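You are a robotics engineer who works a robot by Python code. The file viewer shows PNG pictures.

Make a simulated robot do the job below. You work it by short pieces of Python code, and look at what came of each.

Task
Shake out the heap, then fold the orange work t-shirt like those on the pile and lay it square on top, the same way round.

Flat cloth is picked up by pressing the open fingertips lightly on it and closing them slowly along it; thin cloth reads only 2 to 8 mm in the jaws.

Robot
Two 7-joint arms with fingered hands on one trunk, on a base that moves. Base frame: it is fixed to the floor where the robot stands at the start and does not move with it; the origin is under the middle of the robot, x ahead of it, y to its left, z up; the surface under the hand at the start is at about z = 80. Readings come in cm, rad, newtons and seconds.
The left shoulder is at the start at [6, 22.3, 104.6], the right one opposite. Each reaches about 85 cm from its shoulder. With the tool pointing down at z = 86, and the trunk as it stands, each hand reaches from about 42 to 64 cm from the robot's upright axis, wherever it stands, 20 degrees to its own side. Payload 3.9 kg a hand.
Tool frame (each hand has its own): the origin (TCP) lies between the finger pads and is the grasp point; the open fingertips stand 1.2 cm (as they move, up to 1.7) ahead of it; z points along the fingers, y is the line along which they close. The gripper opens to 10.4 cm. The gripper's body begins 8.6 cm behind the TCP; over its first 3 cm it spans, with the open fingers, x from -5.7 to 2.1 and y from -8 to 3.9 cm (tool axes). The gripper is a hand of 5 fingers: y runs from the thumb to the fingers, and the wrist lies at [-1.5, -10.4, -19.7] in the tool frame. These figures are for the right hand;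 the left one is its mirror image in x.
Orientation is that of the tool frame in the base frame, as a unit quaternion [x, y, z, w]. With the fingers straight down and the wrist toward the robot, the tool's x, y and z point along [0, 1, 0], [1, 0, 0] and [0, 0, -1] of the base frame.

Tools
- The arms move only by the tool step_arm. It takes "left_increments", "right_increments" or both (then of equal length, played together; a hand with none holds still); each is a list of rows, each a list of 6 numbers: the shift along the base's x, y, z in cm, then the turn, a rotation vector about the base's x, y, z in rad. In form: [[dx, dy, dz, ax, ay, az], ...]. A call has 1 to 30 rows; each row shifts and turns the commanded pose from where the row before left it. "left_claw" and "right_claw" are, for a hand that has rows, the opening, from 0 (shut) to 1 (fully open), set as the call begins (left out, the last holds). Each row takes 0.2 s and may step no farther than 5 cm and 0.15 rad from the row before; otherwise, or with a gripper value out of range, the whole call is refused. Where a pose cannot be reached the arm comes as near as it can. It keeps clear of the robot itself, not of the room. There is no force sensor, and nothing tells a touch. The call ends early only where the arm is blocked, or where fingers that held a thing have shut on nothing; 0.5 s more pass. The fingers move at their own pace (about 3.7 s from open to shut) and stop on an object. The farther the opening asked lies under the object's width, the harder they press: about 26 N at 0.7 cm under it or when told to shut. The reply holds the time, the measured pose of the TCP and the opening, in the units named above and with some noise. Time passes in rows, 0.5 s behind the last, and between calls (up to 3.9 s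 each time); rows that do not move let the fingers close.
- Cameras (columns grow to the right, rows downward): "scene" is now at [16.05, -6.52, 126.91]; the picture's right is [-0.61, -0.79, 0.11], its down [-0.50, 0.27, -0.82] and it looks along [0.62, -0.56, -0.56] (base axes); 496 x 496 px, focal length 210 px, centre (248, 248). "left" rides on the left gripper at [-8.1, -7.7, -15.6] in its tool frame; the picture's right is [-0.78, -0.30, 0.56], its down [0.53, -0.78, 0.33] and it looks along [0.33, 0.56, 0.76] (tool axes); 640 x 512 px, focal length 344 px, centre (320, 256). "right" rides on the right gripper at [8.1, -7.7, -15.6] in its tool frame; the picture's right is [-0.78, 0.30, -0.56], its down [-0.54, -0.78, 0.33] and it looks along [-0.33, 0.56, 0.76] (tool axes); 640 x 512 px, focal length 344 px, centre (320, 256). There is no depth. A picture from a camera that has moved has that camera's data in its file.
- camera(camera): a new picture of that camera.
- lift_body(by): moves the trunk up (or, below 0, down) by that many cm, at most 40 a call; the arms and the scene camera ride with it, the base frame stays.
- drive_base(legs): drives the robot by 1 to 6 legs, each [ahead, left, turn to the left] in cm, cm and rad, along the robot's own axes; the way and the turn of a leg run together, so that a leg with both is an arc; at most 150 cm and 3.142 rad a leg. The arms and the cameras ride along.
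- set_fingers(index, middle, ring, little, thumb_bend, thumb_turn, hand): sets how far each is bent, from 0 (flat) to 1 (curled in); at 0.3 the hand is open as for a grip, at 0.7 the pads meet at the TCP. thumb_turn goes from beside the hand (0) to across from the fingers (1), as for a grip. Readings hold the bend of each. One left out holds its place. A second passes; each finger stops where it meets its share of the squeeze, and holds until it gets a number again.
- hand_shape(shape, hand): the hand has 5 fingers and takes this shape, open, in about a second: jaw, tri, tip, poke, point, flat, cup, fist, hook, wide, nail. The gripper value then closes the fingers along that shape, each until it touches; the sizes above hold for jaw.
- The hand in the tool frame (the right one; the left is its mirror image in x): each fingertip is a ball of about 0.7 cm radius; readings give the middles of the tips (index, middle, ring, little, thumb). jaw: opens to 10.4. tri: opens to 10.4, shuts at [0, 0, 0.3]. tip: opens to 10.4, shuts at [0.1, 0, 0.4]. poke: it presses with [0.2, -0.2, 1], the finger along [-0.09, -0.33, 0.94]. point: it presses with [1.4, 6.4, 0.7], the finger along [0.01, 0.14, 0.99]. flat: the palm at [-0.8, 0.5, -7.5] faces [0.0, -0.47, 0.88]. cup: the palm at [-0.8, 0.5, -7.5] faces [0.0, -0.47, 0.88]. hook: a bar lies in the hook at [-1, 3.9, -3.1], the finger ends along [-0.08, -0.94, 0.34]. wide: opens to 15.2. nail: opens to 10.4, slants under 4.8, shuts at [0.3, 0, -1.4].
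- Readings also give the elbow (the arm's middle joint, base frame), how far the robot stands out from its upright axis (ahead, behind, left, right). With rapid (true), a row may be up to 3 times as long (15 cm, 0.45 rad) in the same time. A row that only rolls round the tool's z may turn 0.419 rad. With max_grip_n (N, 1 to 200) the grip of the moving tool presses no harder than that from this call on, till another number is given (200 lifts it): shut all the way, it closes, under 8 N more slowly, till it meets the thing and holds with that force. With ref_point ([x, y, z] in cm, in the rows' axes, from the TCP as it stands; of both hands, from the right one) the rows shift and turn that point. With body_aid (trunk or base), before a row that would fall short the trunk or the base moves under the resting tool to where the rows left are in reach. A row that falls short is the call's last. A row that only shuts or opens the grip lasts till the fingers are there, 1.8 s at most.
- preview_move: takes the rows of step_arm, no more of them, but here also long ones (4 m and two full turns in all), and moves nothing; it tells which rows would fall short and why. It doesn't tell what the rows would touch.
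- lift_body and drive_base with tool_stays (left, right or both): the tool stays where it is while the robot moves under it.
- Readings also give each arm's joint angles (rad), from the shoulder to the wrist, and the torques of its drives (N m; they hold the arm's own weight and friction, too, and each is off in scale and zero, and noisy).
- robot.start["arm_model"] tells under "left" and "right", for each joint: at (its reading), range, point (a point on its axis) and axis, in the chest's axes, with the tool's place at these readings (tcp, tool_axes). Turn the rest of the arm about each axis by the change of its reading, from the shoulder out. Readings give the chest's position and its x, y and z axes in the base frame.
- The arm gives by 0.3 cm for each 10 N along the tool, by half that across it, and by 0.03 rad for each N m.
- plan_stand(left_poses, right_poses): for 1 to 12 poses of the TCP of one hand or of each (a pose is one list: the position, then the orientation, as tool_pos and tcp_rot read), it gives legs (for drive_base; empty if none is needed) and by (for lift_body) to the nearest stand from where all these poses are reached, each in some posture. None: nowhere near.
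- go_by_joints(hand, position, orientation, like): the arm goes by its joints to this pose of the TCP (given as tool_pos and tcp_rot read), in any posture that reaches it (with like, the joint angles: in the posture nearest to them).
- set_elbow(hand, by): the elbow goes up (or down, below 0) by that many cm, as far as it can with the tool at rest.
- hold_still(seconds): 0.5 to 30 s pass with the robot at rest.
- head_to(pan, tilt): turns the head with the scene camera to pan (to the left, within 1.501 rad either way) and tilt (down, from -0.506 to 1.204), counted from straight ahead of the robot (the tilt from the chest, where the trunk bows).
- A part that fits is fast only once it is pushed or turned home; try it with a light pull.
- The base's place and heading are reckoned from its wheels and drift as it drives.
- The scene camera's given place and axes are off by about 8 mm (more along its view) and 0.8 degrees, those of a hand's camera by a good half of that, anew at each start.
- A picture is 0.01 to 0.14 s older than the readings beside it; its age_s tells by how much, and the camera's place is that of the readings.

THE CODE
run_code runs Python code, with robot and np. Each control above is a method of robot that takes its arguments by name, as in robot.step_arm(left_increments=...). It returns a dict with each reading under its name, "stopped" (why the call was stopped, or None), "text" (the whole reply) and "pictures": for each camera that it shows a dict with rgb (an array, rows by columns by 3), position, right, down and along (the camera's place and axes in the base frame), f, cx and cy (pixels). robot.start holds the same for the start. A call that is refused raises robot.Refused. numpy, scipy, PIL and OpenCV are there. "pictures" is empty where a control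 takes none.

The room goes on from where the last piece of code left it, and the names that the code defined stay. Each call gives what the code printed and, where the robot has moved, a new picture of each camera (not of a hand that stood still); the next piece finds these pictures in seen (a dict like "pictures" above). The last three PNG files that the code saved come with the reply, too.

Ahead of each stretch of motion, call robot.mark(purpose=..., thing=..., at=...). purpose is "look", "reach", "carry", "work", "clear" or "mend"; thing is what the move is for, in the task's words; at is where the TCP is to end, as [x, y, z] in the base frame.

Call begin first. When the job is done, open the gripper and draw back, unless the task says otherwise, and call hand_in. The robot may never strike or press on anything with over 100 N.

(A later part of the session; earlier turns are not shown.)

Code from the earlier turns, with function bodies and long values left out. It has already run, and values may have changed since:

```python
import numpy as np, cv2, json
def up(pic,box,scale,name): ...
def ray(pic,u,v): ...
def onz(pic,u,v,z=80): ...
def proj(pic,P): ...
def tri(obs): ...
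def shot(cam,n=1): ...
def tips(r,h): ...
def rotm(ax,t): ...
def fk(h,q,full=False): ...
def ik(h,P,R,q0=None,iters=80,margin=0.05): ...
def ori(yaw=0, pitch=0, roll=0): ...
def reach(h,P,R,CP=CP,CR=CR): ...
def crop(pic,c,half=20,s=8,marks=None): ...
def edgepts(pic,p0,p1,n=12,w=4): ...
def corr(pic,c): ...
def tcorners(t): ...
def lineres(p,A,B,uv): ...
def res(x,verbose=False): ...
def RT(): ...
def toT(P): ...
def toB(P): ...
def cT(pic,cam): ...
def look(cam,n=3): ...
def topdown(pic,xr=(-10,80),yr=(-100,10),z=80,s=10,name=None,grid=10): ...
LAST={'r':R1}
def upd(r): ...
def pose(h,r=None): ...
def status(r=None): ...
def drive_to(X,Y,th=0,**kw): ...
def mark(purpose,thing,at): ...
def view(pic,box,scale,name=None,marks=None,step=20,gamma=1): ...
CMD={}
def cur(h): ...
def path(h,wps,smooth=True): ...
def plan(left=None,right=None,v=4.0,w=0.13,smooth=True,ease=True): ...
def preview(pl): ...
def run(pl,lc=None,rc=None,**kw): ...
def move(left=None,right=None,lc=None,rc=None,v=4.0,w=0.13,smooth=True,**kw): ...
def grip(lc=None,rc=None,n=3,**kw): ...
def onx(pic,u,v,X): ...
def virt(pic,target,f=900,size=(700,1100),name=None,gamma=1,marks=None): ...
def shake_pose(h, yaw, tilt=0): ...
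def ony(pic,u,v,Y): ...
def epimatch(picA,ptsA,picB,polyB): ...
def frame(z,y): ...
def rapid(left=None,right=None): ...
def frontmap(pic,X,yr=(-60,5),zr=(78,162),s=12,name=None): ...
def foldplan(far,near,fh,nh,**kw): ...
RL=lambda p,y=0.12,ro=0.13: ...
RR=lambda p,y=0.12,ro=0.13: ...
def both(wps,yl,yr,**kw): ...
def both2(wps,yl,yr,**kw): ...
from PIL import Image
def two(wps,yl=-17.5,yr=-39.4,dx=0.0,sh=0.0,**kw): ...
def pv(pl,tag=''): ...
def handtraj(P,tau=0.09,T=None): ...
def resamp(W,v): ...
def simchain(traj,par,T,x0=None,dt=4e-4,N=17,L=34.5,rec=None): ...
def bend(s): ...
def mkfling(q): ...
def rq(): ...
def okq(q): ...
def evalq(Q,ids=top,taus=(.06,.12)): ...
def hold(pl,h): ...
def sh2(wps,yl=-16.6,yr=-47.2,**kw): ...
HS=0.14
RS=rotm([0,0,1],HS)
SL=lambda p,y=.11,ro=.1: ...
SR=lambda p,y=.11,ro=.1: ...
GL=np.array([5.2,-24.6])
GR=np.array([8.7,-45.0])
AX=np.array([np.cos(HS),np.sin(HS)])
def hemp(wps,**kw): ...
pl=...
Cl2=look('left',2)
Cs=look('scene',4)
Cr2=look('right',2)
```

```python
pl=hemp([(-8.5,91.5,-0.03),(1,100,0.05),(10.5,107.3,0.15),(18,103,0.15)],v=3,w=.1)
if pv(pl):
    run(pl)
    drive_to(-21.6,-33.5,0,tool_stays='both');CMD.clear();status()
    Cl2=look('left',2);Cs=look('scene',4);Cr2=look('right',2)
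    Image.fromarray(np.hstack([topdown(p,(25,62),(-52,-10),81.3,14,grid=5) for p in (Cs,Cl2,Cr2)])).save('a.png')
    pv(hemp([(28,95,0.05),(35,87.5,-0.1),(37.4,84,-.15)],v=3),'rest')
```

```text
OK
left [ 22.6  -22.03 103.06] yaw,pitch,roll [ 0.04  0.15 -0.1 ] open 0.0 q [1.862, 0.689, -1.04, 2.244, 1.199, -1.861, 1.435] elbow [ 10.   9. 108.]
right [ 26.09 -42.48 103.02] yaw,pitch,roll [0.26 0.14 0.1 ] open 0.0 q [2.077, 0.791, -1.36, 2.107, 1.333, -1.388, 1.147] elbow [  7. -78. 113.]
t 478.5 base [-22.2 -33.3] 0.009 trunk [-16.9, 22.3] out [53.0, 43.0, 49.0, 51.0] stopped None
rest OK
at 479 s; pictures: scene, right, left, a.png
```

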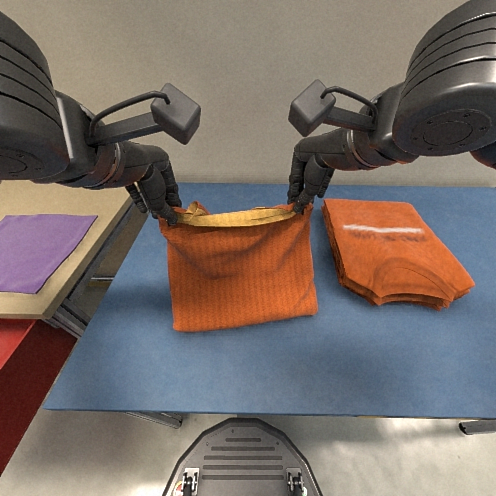

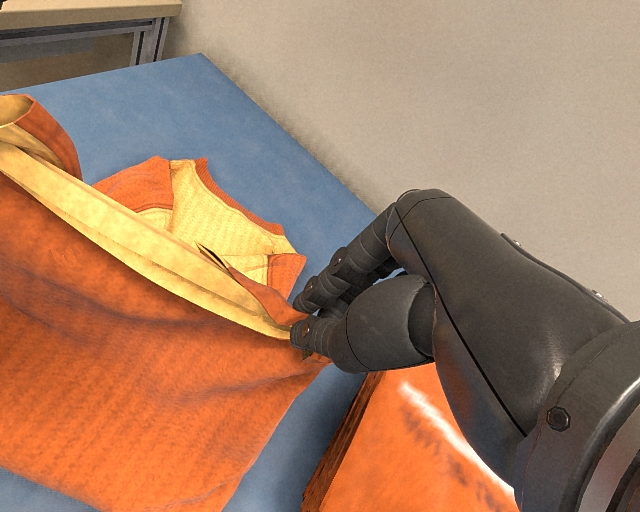

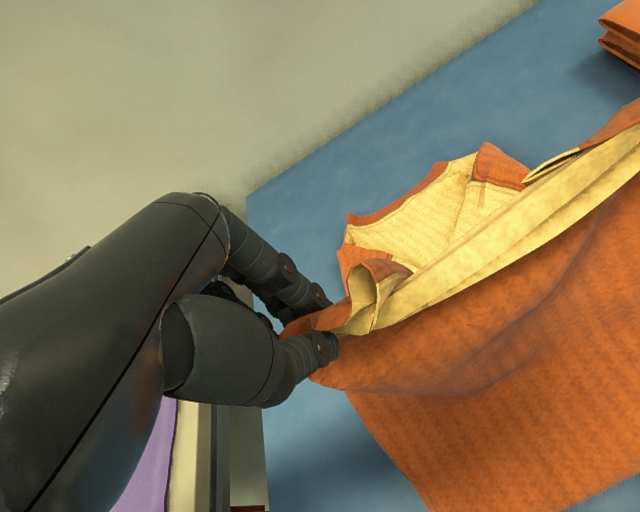

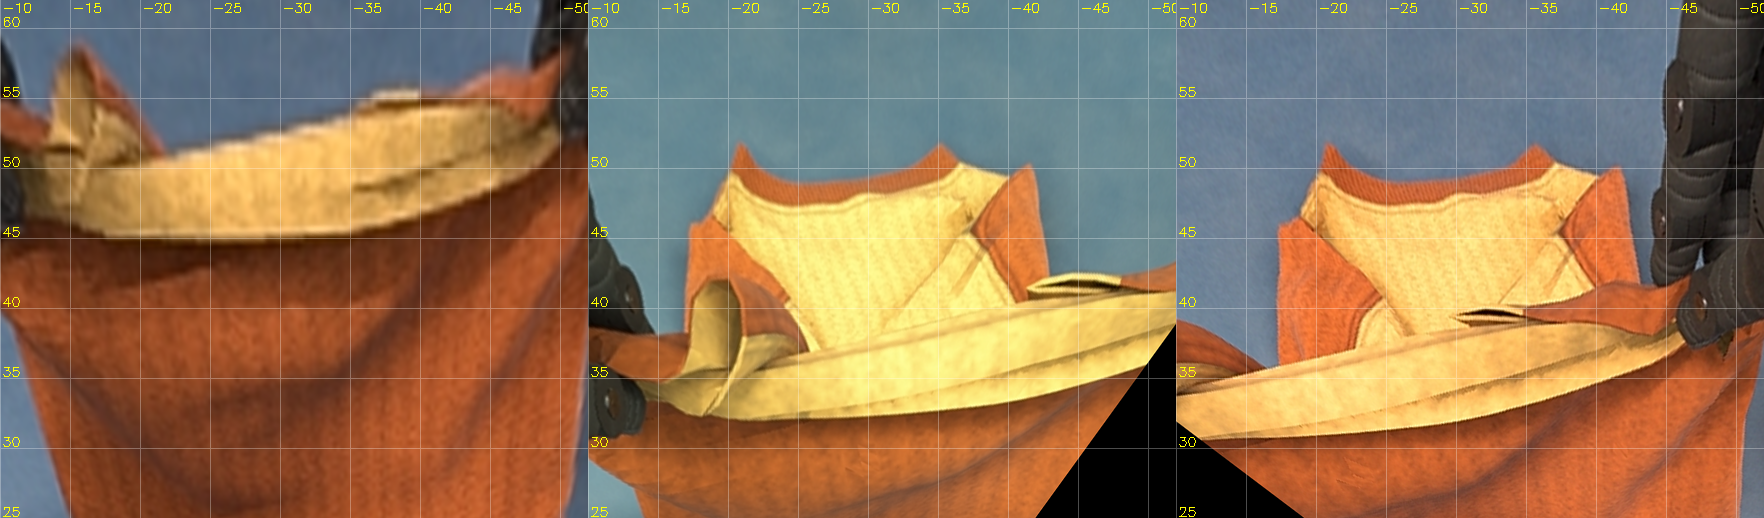

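```python
def hemq(wps,**kw):
    return plan(left=[([*(GL+(a+d)*AX+[0,.3]),z],SL(p)) for a,d,z,p in wps],right=[([*(GR+a*AX-[0,.1]),z],SR(p)) for a,d,z,p in wps],**kw)
pl=hemq([(28,.6,95,0.05),(35,1.2,87.5,-0.1),(37.8,1.4,83.8,-.2)],v=[3,2.6,1.8],w=.1)
if pv(pl):
    run(pl);status()
    Cl2=look('left',2);Cs=look('scene',4);Cr2=look('right',2)
    Image.fromarray(np.hstack([topdown(p,(8,58),(-54,-10),81.5,14,grid=5) for p in (Cs,Cl2,Cr2)])).save('a.png')
```

```text
OK
left [ 44.02 -18.82  83.76] yaw,pitch,roll [ 0.03 -0.2  -0.11] open 0.0 q [1.588, 0.49, -1.26, 1.258, 1.121, -1.358, 0.798] elbow [ 14.   3. 100.]
right [ 46.14 -39.76  83.77] yaw,pitch,roll [ 0.25 -0.2   0.1 ] open 0.0 q [1.728, 0.291, -1.497, 1.002, 1.386, -1.176, 0.527] elbow [ 16. -63. 104.]
t 482.0 base [-22.2 -33.3] 0.009 trunk [-16.9, 22.3] out [74.0, 42.0, 44.0, 37.0] stopped None
at 482 s; pictures: scene, right, left, a.png
```

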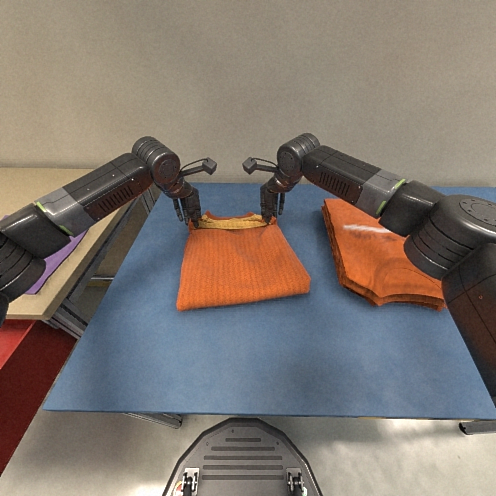

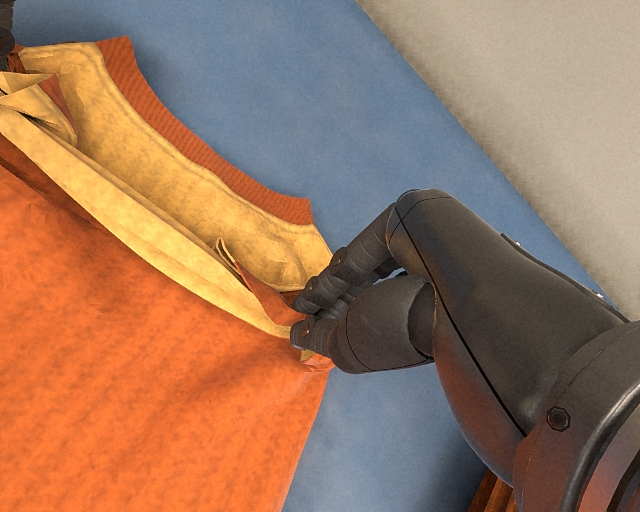

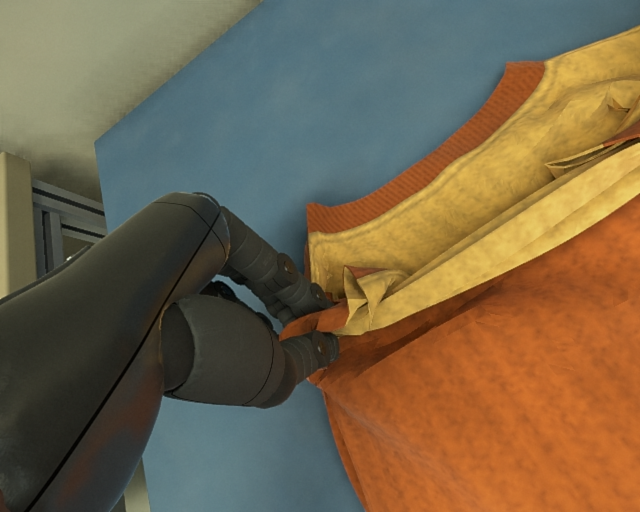

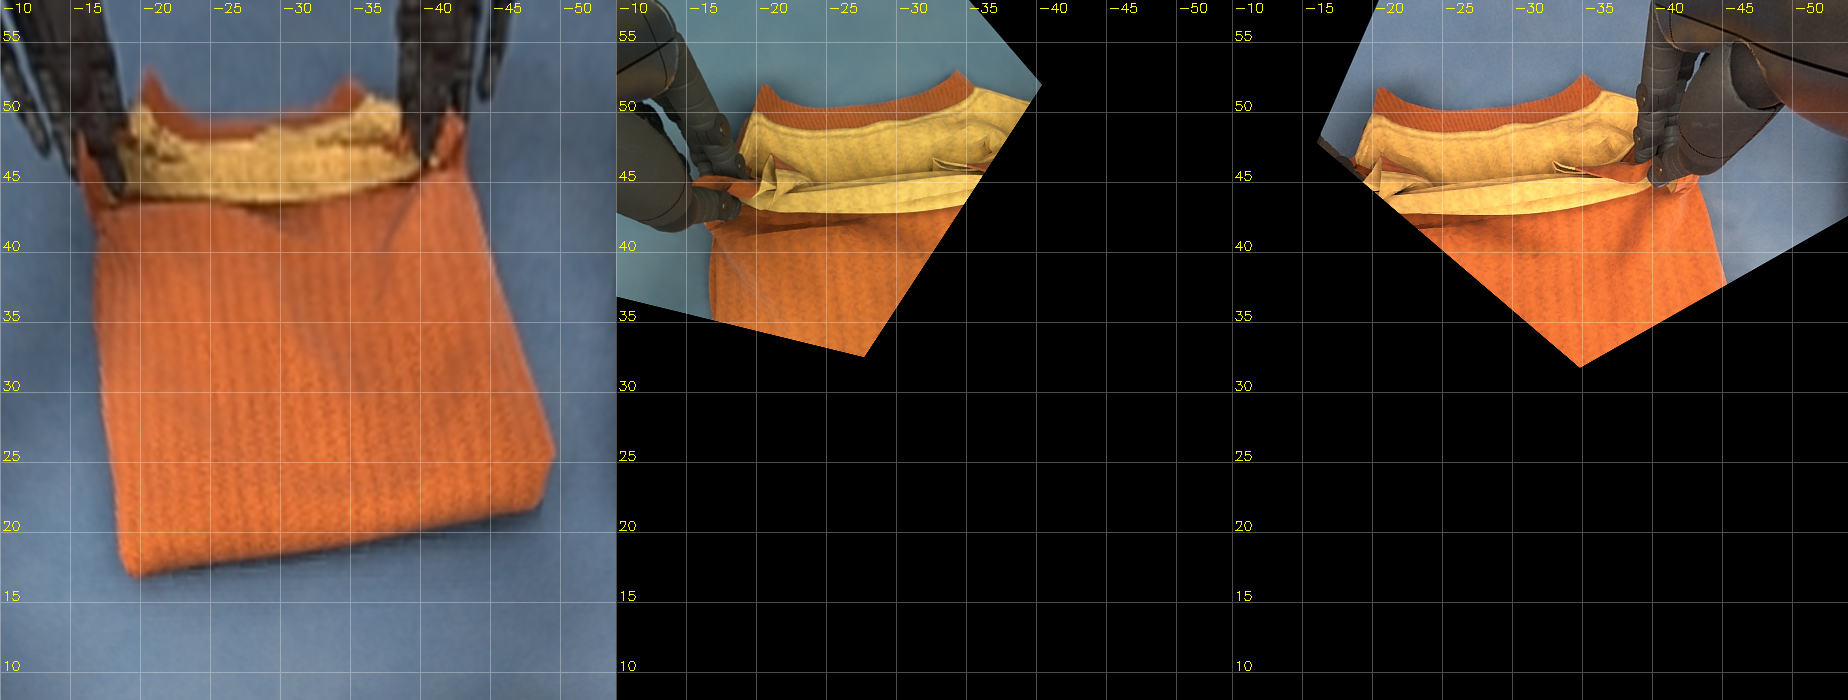

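```python
A2=np.array([np.cos(.1),np.sin(.1)])
PL0=np.array([44.2,-19.0]);PR0=np.array([46.5,-39.6])
TL=lambda p: rotm([0,0,1],.1)@RL(p,.13,.07)
TR=lambda p: rotm([0,0,1],.1)@RR(p,.13,.07)
def stk(wps,**kw): return plan(left=[([*(PL0+a*A2),z],TL(p)) for a,z,p in wps],right=[([*(PR0+a*A2),z],TR(p)) for a,z,p in wps],**kw)
run(stk([(0.2,83.1,-.2)],v=1))
mark('reach','folded t-shirt (both shoulder corners, all layers)',[*(PL0+1.9*A2),81.3])
pl=stk([(0.6,83.4,-.15),(1.2,84.0,-.1),(1.9,84.2,-.08)],v=0.3,ease=False);print(len(pl['left'][0]))
if pv(pl):
    run(pl,lc=0.58,rc=0.58);status();print(LAST['r']['left_fingertips'],LAST['r']['right_fingertips'])
    Cl2=look('left',2);Cr2=look('right',2)
    def tipsT(h):
        p,R=pose(h);return p+np.array(LAST['r'][h+'_fingertips'])@R.T
    mk=lambda h:[[*q[:2],80.3] for q in tipsT(h)]
    print(tipsT('left').round(1),tipsT('right').round(1))
    Image.fromarray(np.hstack([view(Cl2,(230,190,470,450),3.3,marks=mk('left')),view(Cr2,(170,190,410,450),3.3,gamma=1.3,marks=mk('right'))])).save('a.png')
    Image.fromarray(np.hstack([topdown(p,(36,58),(-48,-12),81.2,22,grid=5) for p in (Cl2,Cr2)])).save('b.png')
```

```text
7
 OK
left [ 46.07 -18.79  84.18] yaw,pitch,roll [-0.03 -0.08 -0.07] open 6.05 q [1.583, 0.49, -1.267, 1.269, 1.037, -1.269, 0.75] elbow [ 13.   3. 100.]
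right [ 48.43 -39.38  84.22] yaw,pitch,roll [ 0.23 -0.08  0.07] open 6.1 q [1.742, 0.284, -1.539, 1.009, 1.311, -1.072, 0.581] elbow [ 16. -63. 104.]
t 484.8 base [-22.2 -33.3] 0.009 trunk [-16.9, 22.3] out [78.0, 42.0, 44.0, 36.0] stopped None
[[-0.58, 3.67, 0.34], [1.2, 3.69, 0.43], [2.69, 3.85, 0.05], [4.28, 3.98, -1.21], [-0.02, -3.84, 0.32]] [[0.64, 3.69, 0.31], [-1.1, 3.85, 0.42], [-2.83, 3.8, 0.09], [-4.14, 4.04, -1.22], [-0.02, -3.76, 0.24]]
[[ 49.7 -19.5  83.6]
 [ 49.7 -17.7  83.4]
 [ 50.  -16.2  83.6]
 [ 50.2 -14.6  84.8]
 [ 42.2 -18.7  84.2]] [[ 51.8 -37.9  83.6]
 [ 52.4 -39.6  83.4]
 [ 52.7 -41.3  83.6]
 [ 53.4 -42.6  84.8]
 [ 44.8 -40.2  84.3]]
at 485 s; pictures: scene, right, left, a.png, b.png
```

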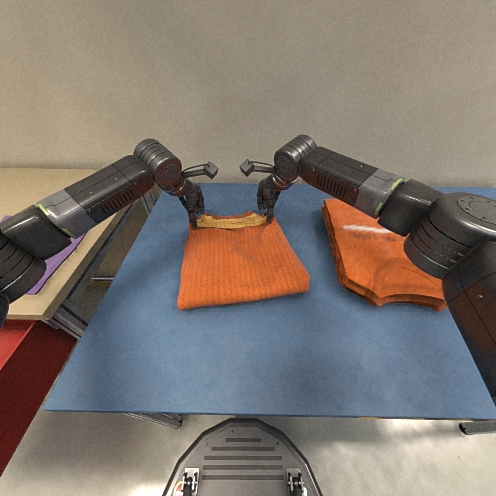

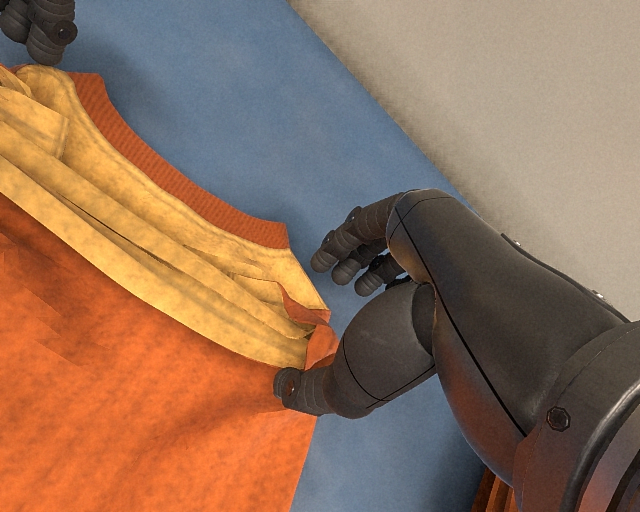

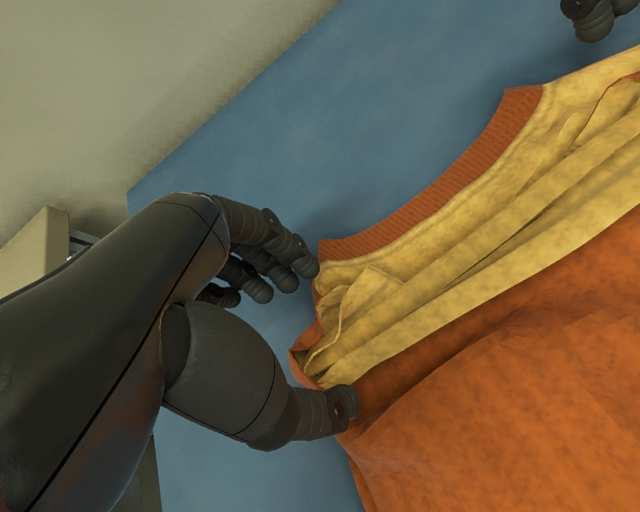

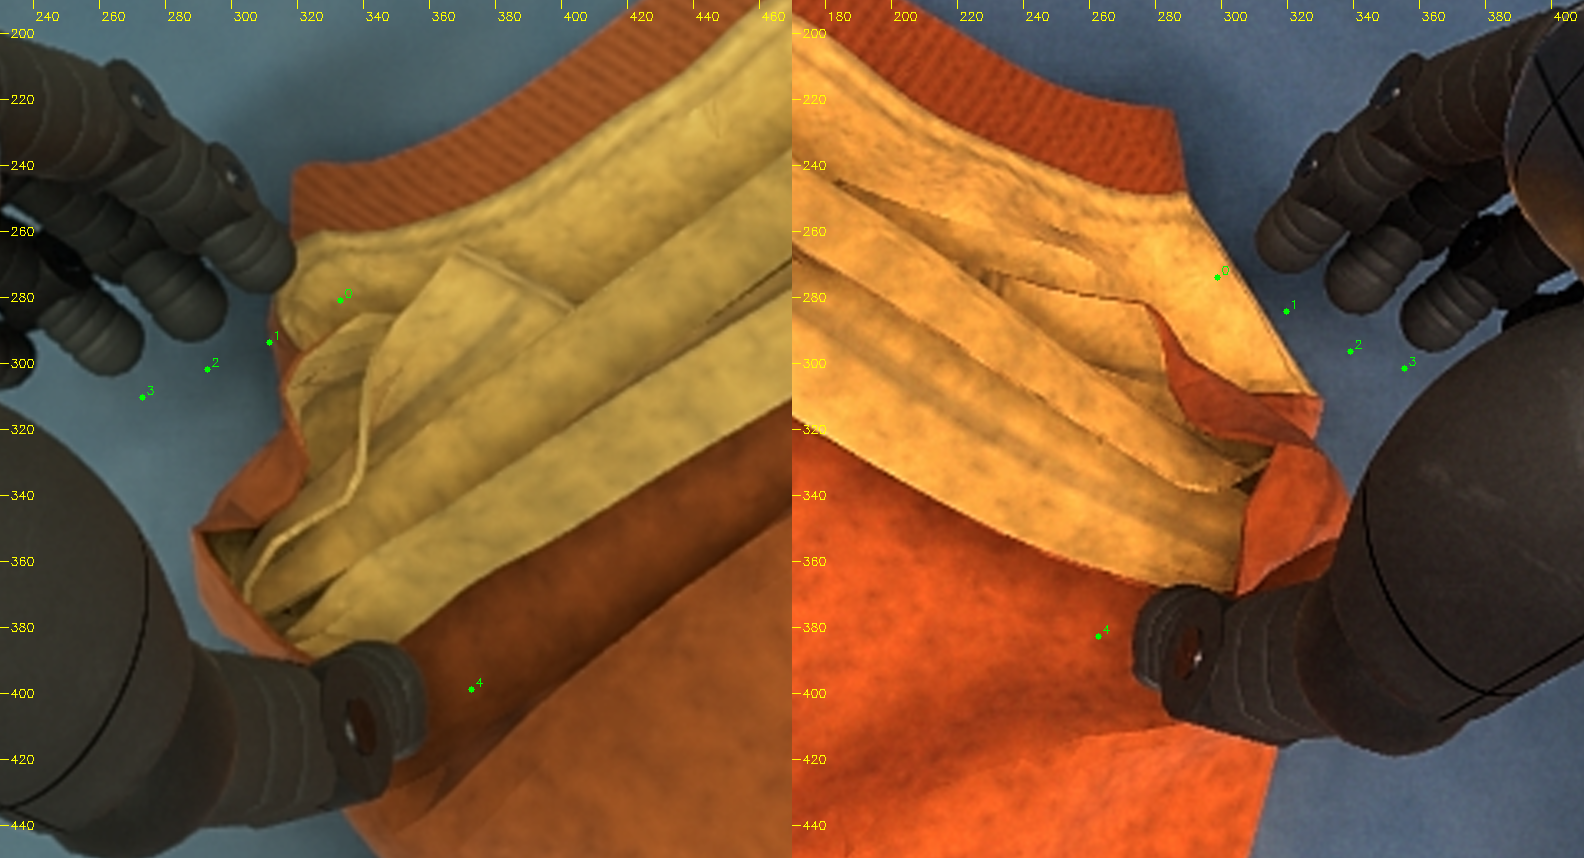

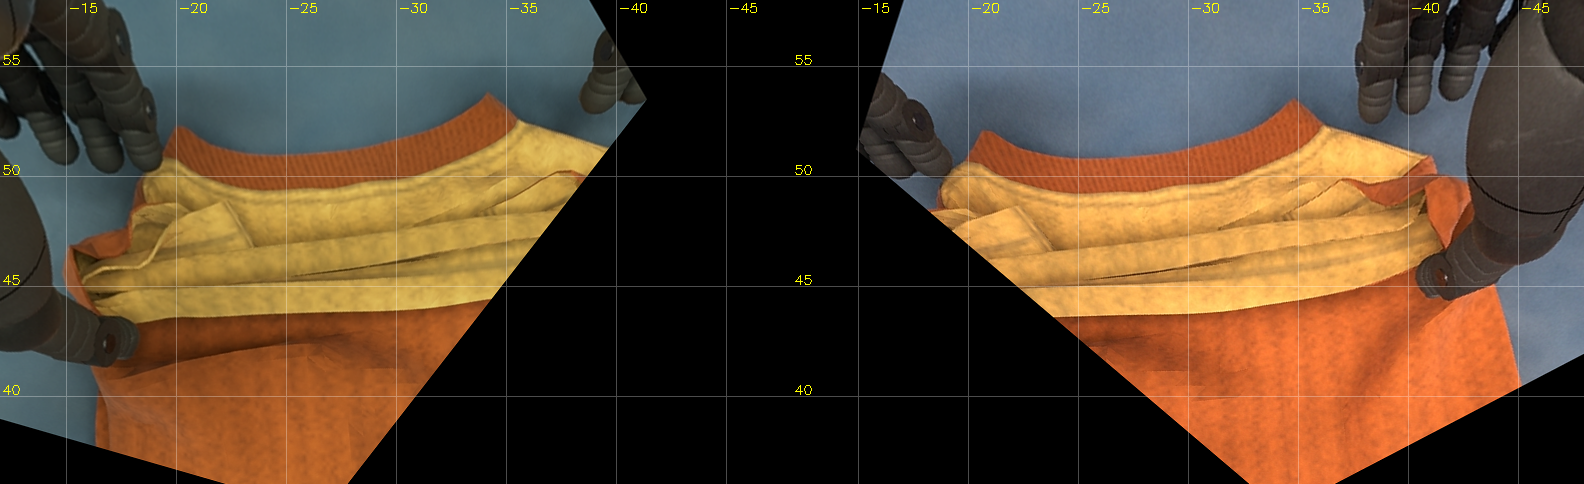

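```python
pl=plan(left=[([46.6,-18.8,83.6],TL(-.05)),([46.6,-18.8,81.3],TL(-.05))],right=[([48.7,-39.4,83.6],TR(-.05)),([48.7,-39.4,81.3],TR(-.05))],v=[0.25,1.2],smooth=False)
if pv(pl):
    run(pl,lc=0.70,rc=0.73);status()
    G0={k:look(k,1) for k in ('left','right')}
    pl=plan(left=[([44.4,-19.05,81.25],TL(-.03))],right=[([46.8,-39.5,81.25],TR(-.03))],v=0.17);print(len(pl['left'][0]))
    run(pl,lc=0,rc=0);r=grip(lc=0,rc=0,n=1);print(r['left_opening'],r['right_opening'])
    G1={k:look(k,1) for k in ('left','right')}
    mark('carry','folded t-shirt (onto the pile)',[24,-59.5,88])
    run(plan(left=[([42.8,-19.2,87.5],TL(-.05))],right=[([45.2,-39.8,87.5],TR(-.05))],v=1.6));status()
    G2={k:look(k,2) for k in ('left','right')}
    Image.fromarray(np.vstack([np.hstack([view(G['left'],(240,190,480,440),2.4),view(G['right'],(160,190,400,440),2.4)]) for G in (G0,G1)])).save('a.png')
    Cs=look('scene',3);view(Cs,(160,160,330,320),6,'s.png',gamma=.9)
```

```text
OK
left [ 46.6  -18.79  81.56] yaw,pitch,roll [-0.03 -0.05 -0.07] open 7.22 q [1.531, 0.492, -1.276, 1.265, 0.979, -1.197, 0.766] elbow [13.  3. 99.]
right [ 48.68 -39.41  81.57] yaw,pitch,roll [ 0.23 -0.06  0.07] open 7.62 q [1.691, 0.291, -1.548, 1.019, 1.257, -1.007, 0.606] elbow [ 16. -63. 103.]
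t 486.6 base [-22.2 -33.3] 0.009 trunk [-16.9, 22.3] out [78.0, 42.0, 44.0, 36.0] stopped None
15
0.0 0.0
left [ 42.87 -19.17  87.52] yaw,pitch,roll [-0.03 -0.05 -0.07] open 0.0 q [1.609, 0.569, -1.244, 1.475, 1.025, -1.349, 0.857] elbow [ 12.   5. 101.]
right [ 45.26 -39.77  87.55] yaw,pitch,roll [ 0.23 -0.05  0.07] open 0.0 q [1.794, 0.4, -1.531, 1.257, 1.267, -1.126, 0.724] elbow [ 15. -66. 106.]
t 492.9 base [-22.2 -33.3] 0.009 trunk [-16.9, 22.3] out [72.0, 42.0, 46.0, 40.0] stopped None
at 494 s; pictures: scene, right, left, a.png, s.png
```

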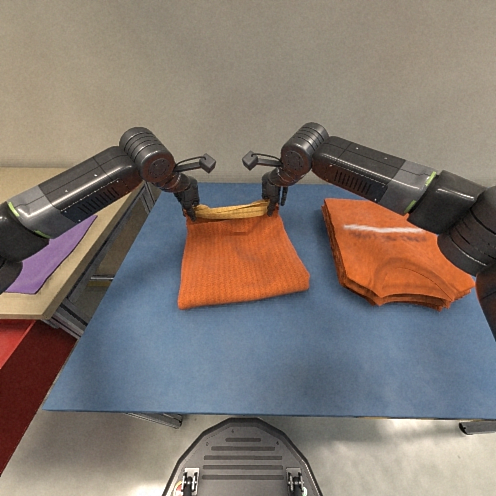

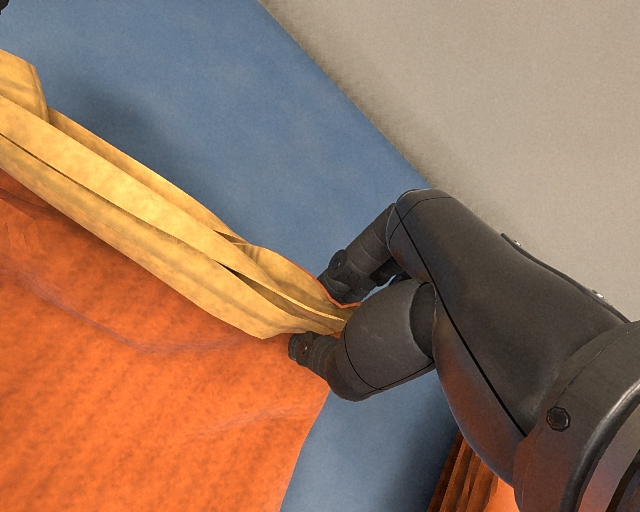

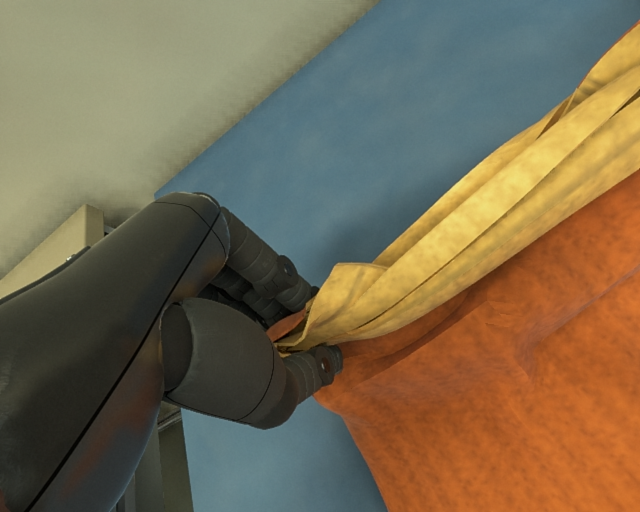

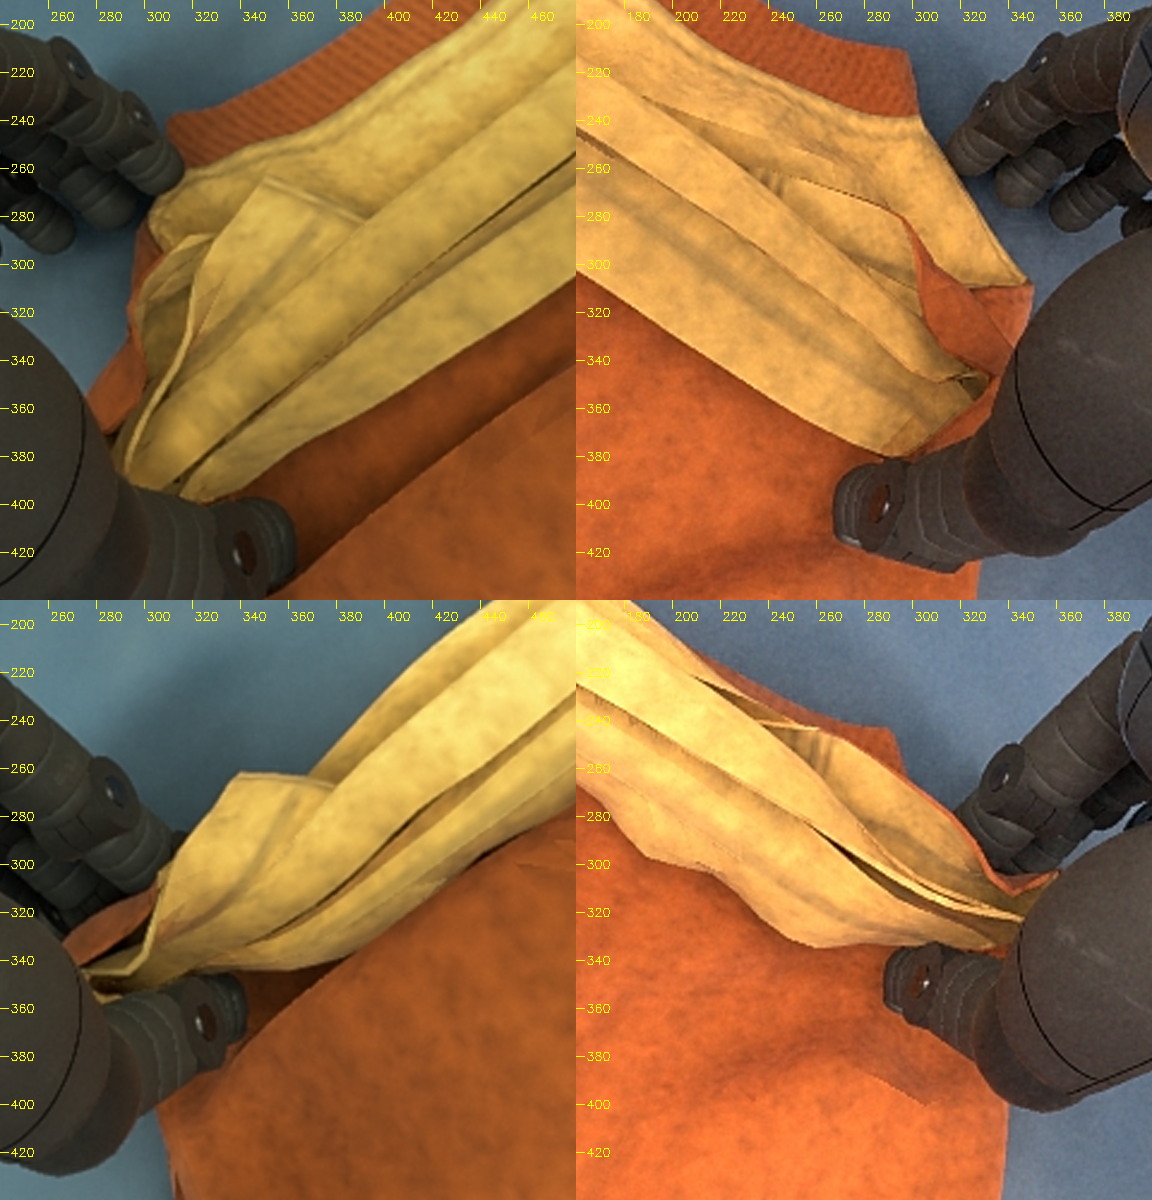

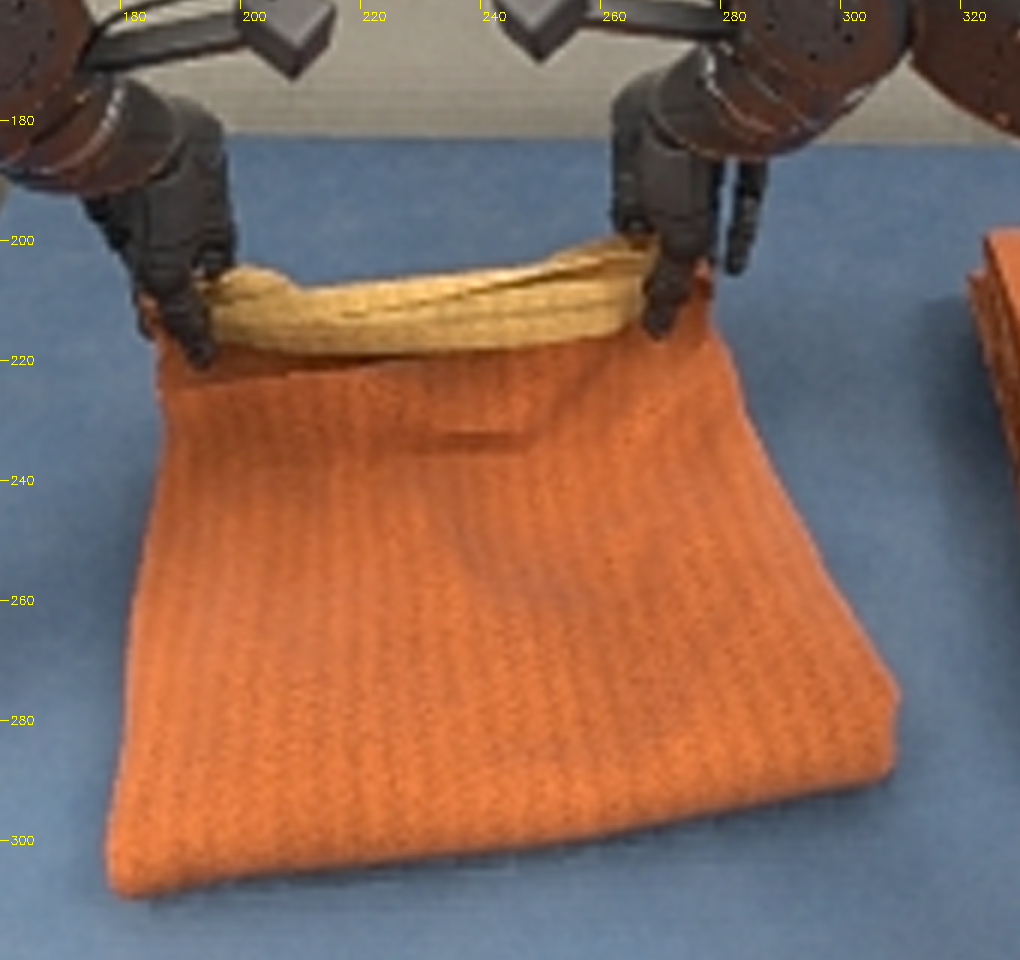

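```python
for p in (-.55,-.45,-.35):
    pl=plan(left=[([38.3,-19.7,93],TL(p))],right=[([40.7,-40.3,93],TR(p))],v=1.8,w=.11)
    if pv(pl,str(p)):
        run(pl);status();break
G2={k:look(k,2) for k in ('left','right')}
Image.fromarray(np.hstack([topdown(G2[k],(30,60),(-50,-10),80.8,20,grid=5) for k in ('left','right')])).save('a.png')
```

```text
-0.55 OK
left [ 38.35 -19.69  93.06] yaw,pitch,roll [-0.03 -0.55 -0.07] open 0.0 q [1.785, 0.363, -1.222, 1.04, 1.396, -1.785, 0.658] elbow [ 15.  -1. 106.]
right [ 40.76 -40.3   93.02] yaw,pitch,roll [ 0.23 -0.55  0.07] open 0.0 q [1.904, 0.131, -1.466, 0.717, 1.59, -1.655, 0.408] elbow [ 17. -58. 110.]
t 495.9 base [-22.2 -33.3] 0.009 trunk [-16.9, 22.3] out [71.0, 42.0, 40.0, 32.0] stopped None
at 496 s; pictures: scene, right, left, a.png
```

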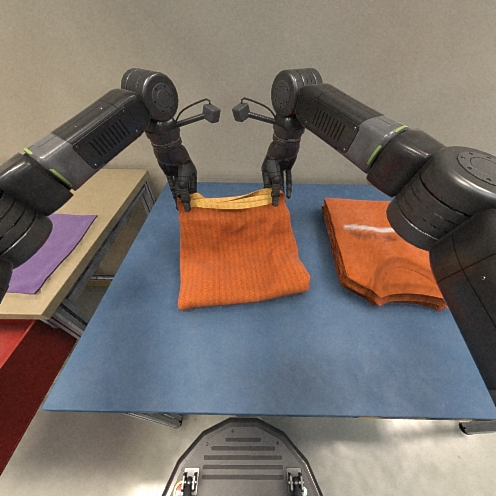

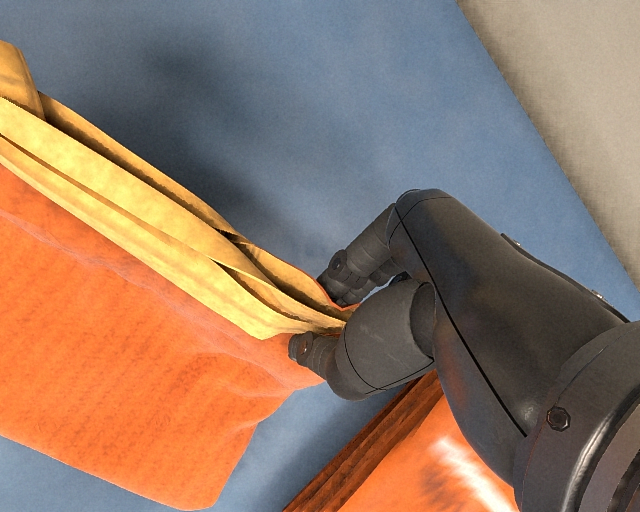

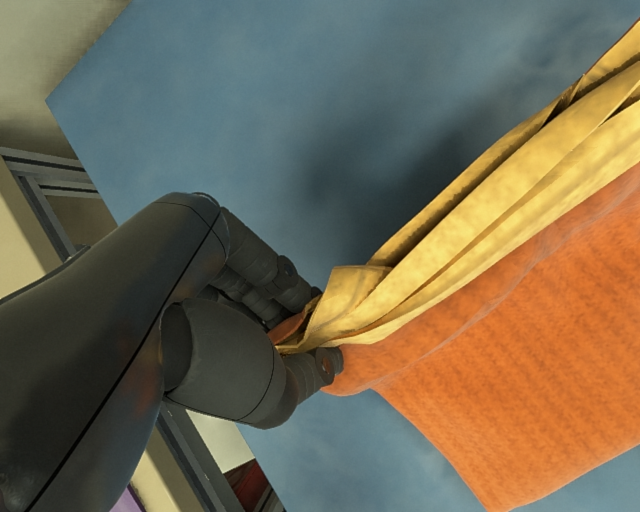

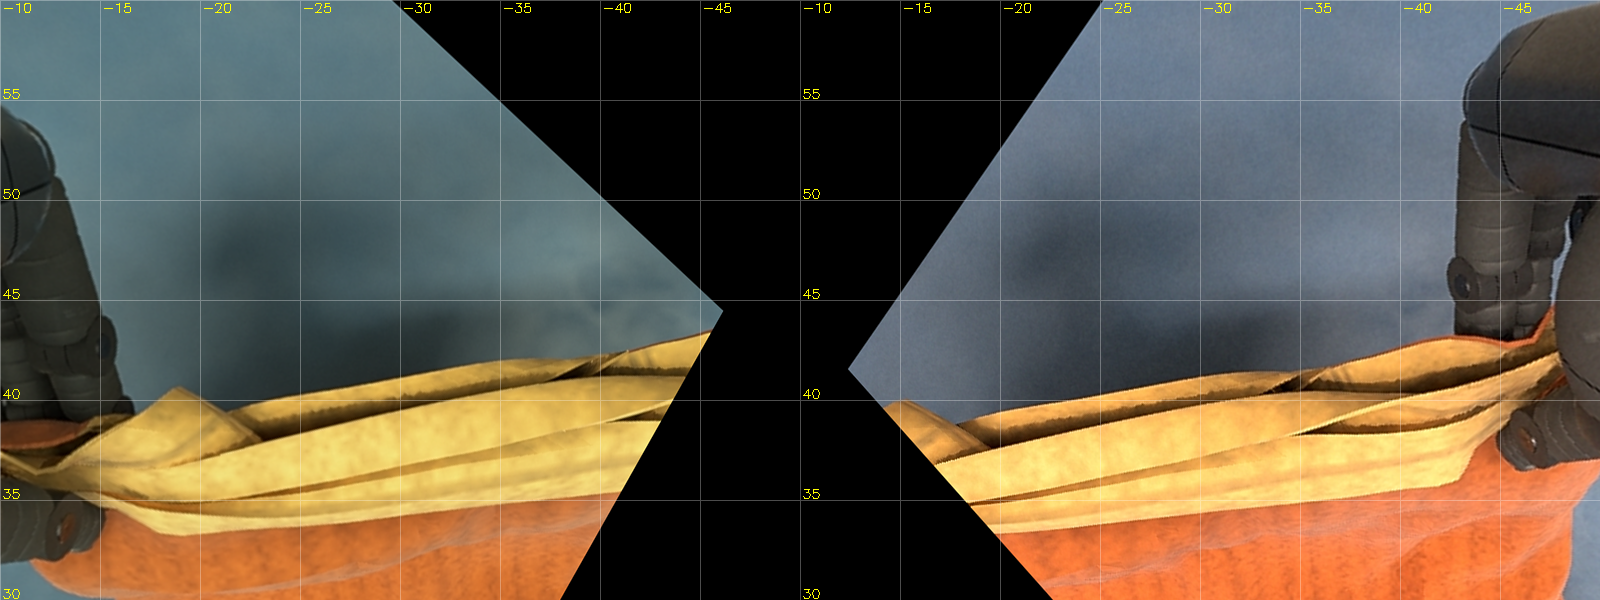

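```python
def stq(wps,**kw):
    L=[];R_=[]
    for x,y,z,p,h in wps:
        u=np.array([-np.sin(h),np.cos(h)]);Rh=rotm([0,0,1],h)
        L.append(([*(np.array([x,y])+HW*u),z],Rh@RL(p,.13,.07)));R_.append(([*(np.array([x,y])-HW*u),z],Rh@RR(p,.13,.07)))
    return plan(left=L,right=R_,**kw)
HW=10.45
pl=stq([(32,-31,101.5,-.25,.11),(27,-32,110,0.05,.1),(29.5,-33,120,.25,.05)],v=2.6,w=.1)
if pv(pl):
    mark('carry','folded t-shirt (onto the pile)',[24,-59.5,88])
    run(pl);status()
    Cs=look('scene',4);Cl2=look('left',2);Cr2=look('right',2)
    view(Cs,(120,20,370,330),3.5,'s.png',gamma=.85)
```

```text
OK
left [ 29.04 -22.49 120.03] yaw,pitch,roll [-0.08  0.25 -0.07] open 0.0 q [2.239, 0.576, -1.117, 1.7, 1.323, -1.724, 1.007] elbow [  9.   5. 119.]
right [ 30.04 -43.52 120.03] yaw,pitch,roll [0.18 0.25 0.07] open 0.0 q [2.314, 0.618, -1.248, 1.667, 1.428, -1.566, 0.93] elbow [  7. -73. 120.]
t 499.4 base [-22.2 -33.3] 0.009 trunk [-16.9, 22.3] out [56.0, 42.0, 46.0, 47.0] stopped None
at 500 s; pictures: scene, right, left, s.png
```

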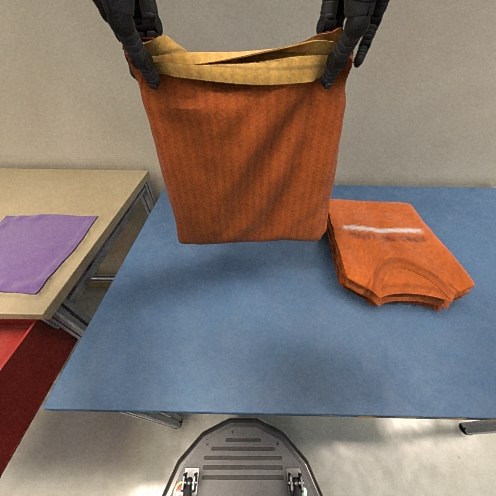

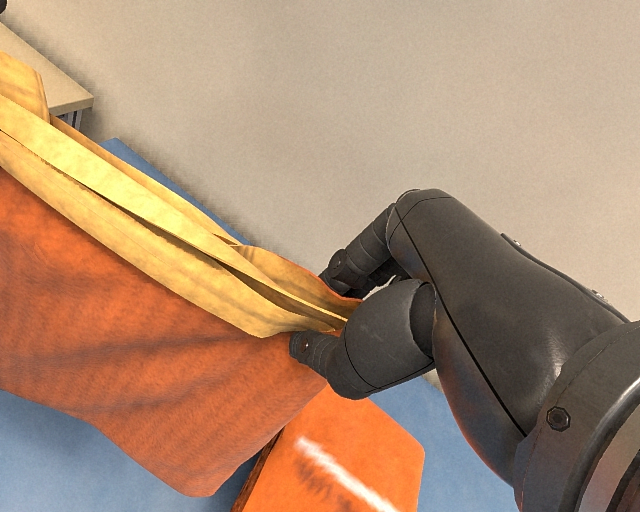

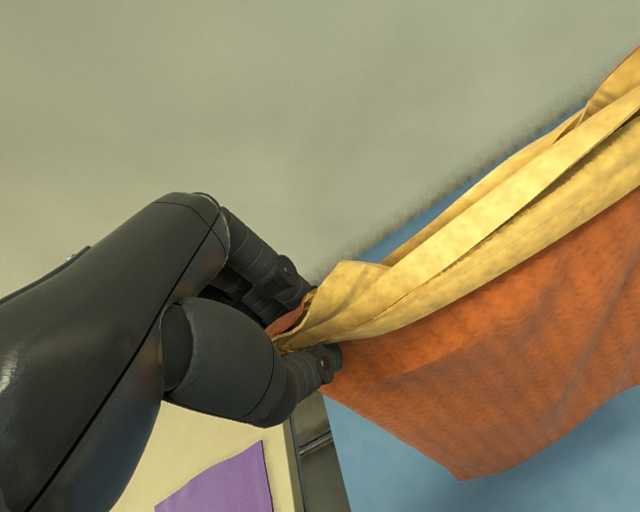

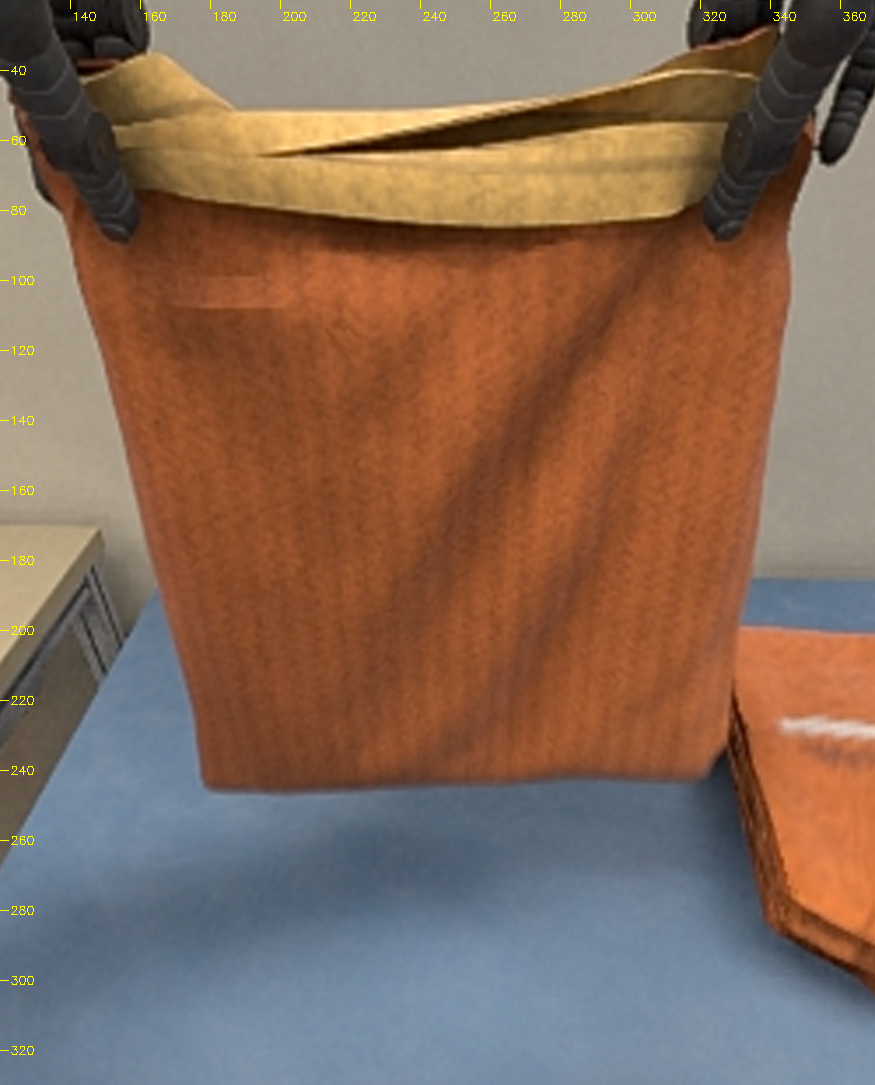

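```python
BL=tri([(Cl2,460,481),(Cs,179,245)]);BR=tri([(Cr2,196,496),(Cs,321,241.5)]);print(BL,BR)
print('left edge');epimatch(Cl2,[(340,402),(370,422),(400,440),(430,457),(448,469)],Cs,[(138,80),(146,110),(156,150),(167,190),(175,220),(178,244)])
print('right edge');epimatch(Cr2,[(310,400),(280,432),(250,460),(225,478),(212,492)],Cs,[(346,80),(345,110),(339,150),(333,190),(329,220),(327,234),(322,241)])
print('bottom');epimatch(Cl2,[(500,473),(550,445),(600,405),(635,386)],Cs,[(179,245),(200,246),(250,243.5),(290,241.5),(321,241.5)])
epimatch(Cr2,[(150,468),(100,432),(50,408),(5,391)],Cs,[(179,245),(200,246),(250,243.5),(290,241.5),(321,241.5)])
```

```text
(array([ 26.25, -19.75,  92.21]), array([0.02, 0.02])) (array([ 26.48, -49.08,  93.51]), array([0.24, 0.24]))
left edge
(340, 402) [ 27.02 -20.77 115.88] 0.0 [147. 115.]
(370, 422) [ 26.82 -20.67 112.26] 0.0 [155. 144.]
(400, 440) [ 26.66 -20.6  107.76] 0.0 [163. 174.]
(430, 457) [ 26.66 -20.42 101.47] 0.0 [172. 207.]
(448, 469) [ 27.61 -19.1   91.99] 0.03 [178. 241.]
right edge
(310, 400) [ 31.1  -48.88 111.19] 0.0 [340. 143.]
(280, 432) [ 29.01 -48.56 108.71] 0.0 [337. 164.]
(250, 460) [ 29.63 -50.37  99.54] 0.0 [331. 208.]
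(225, 478) [ 29.77 -51.33  91.33] 0.0 [324. 238.]
(212, 492) [ 27.59 -50.2   93.18] 0.0 [324. 239.]
bottom
(500, 473) [ 25.39 -23.65  92.9 ] 0.0 [196. 246.]
(550, 445) [ 25.72 -28.79  92.92] 0.0 [222. 245.]
(600, 405) [ 26.99 -34.43  92.13] 0.02 [249. 244.]
(635, 386) [ 27.11 -37.68  92.3 ] 0.0 [264. 243.]
(150, 468) [ 26.54 -43.62  93.33] 0.0 [293. 242.]
(100, 432) [ 27.1  -37.81  92.31] 0.01 [265. 243.]
(50, 408) [ 26.62 -32.9   92.37] 0.01 [242. 244.]
(5, 391) [ 25.84 -29.18  92.83] 0.0 [224. 245.]
at 500 s; pictures: none, as the robot has not moved
```

```python
Pref=Cs
drive_to(-22.3,-67,-0.06);CMD.clear();status()
Cs=look('scene',4);Cl2=look('left',2);Cr2=look('right',2)
Image.fromarray(np.hstack([topdown(p,(10,62),(-92,-50),85.3,14,grid=5) for p in (Pref,Cs,Cr2)])).save('a.png')
```

```text
left [ 29.36 -60.15 120.02] yaw,pitch,roll [-0.15  0.25 -0.07] open 0.0 q [2.239, 0.576, -1.117, 1.702, 1.323, -1.723, 1.012] elbow [ 11. -31. 119.]
right [ 28.82 -81.16 119.99] yaw,pitch,roll [0.1  0.25 0.07] open 0.0 q [2.314, 0.618, -1.248, 1.669, 1.428, -1.566, 0.93] elbow [   4. -109.  120.]
t 502.7 base [-22.2 -67.1] -0.071 trunk [-16.9, 22.2] out [56.0, 42.0, 46.0, 47.0] stopped None
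at 503 s; pictures: scene, right, left, a.png
```

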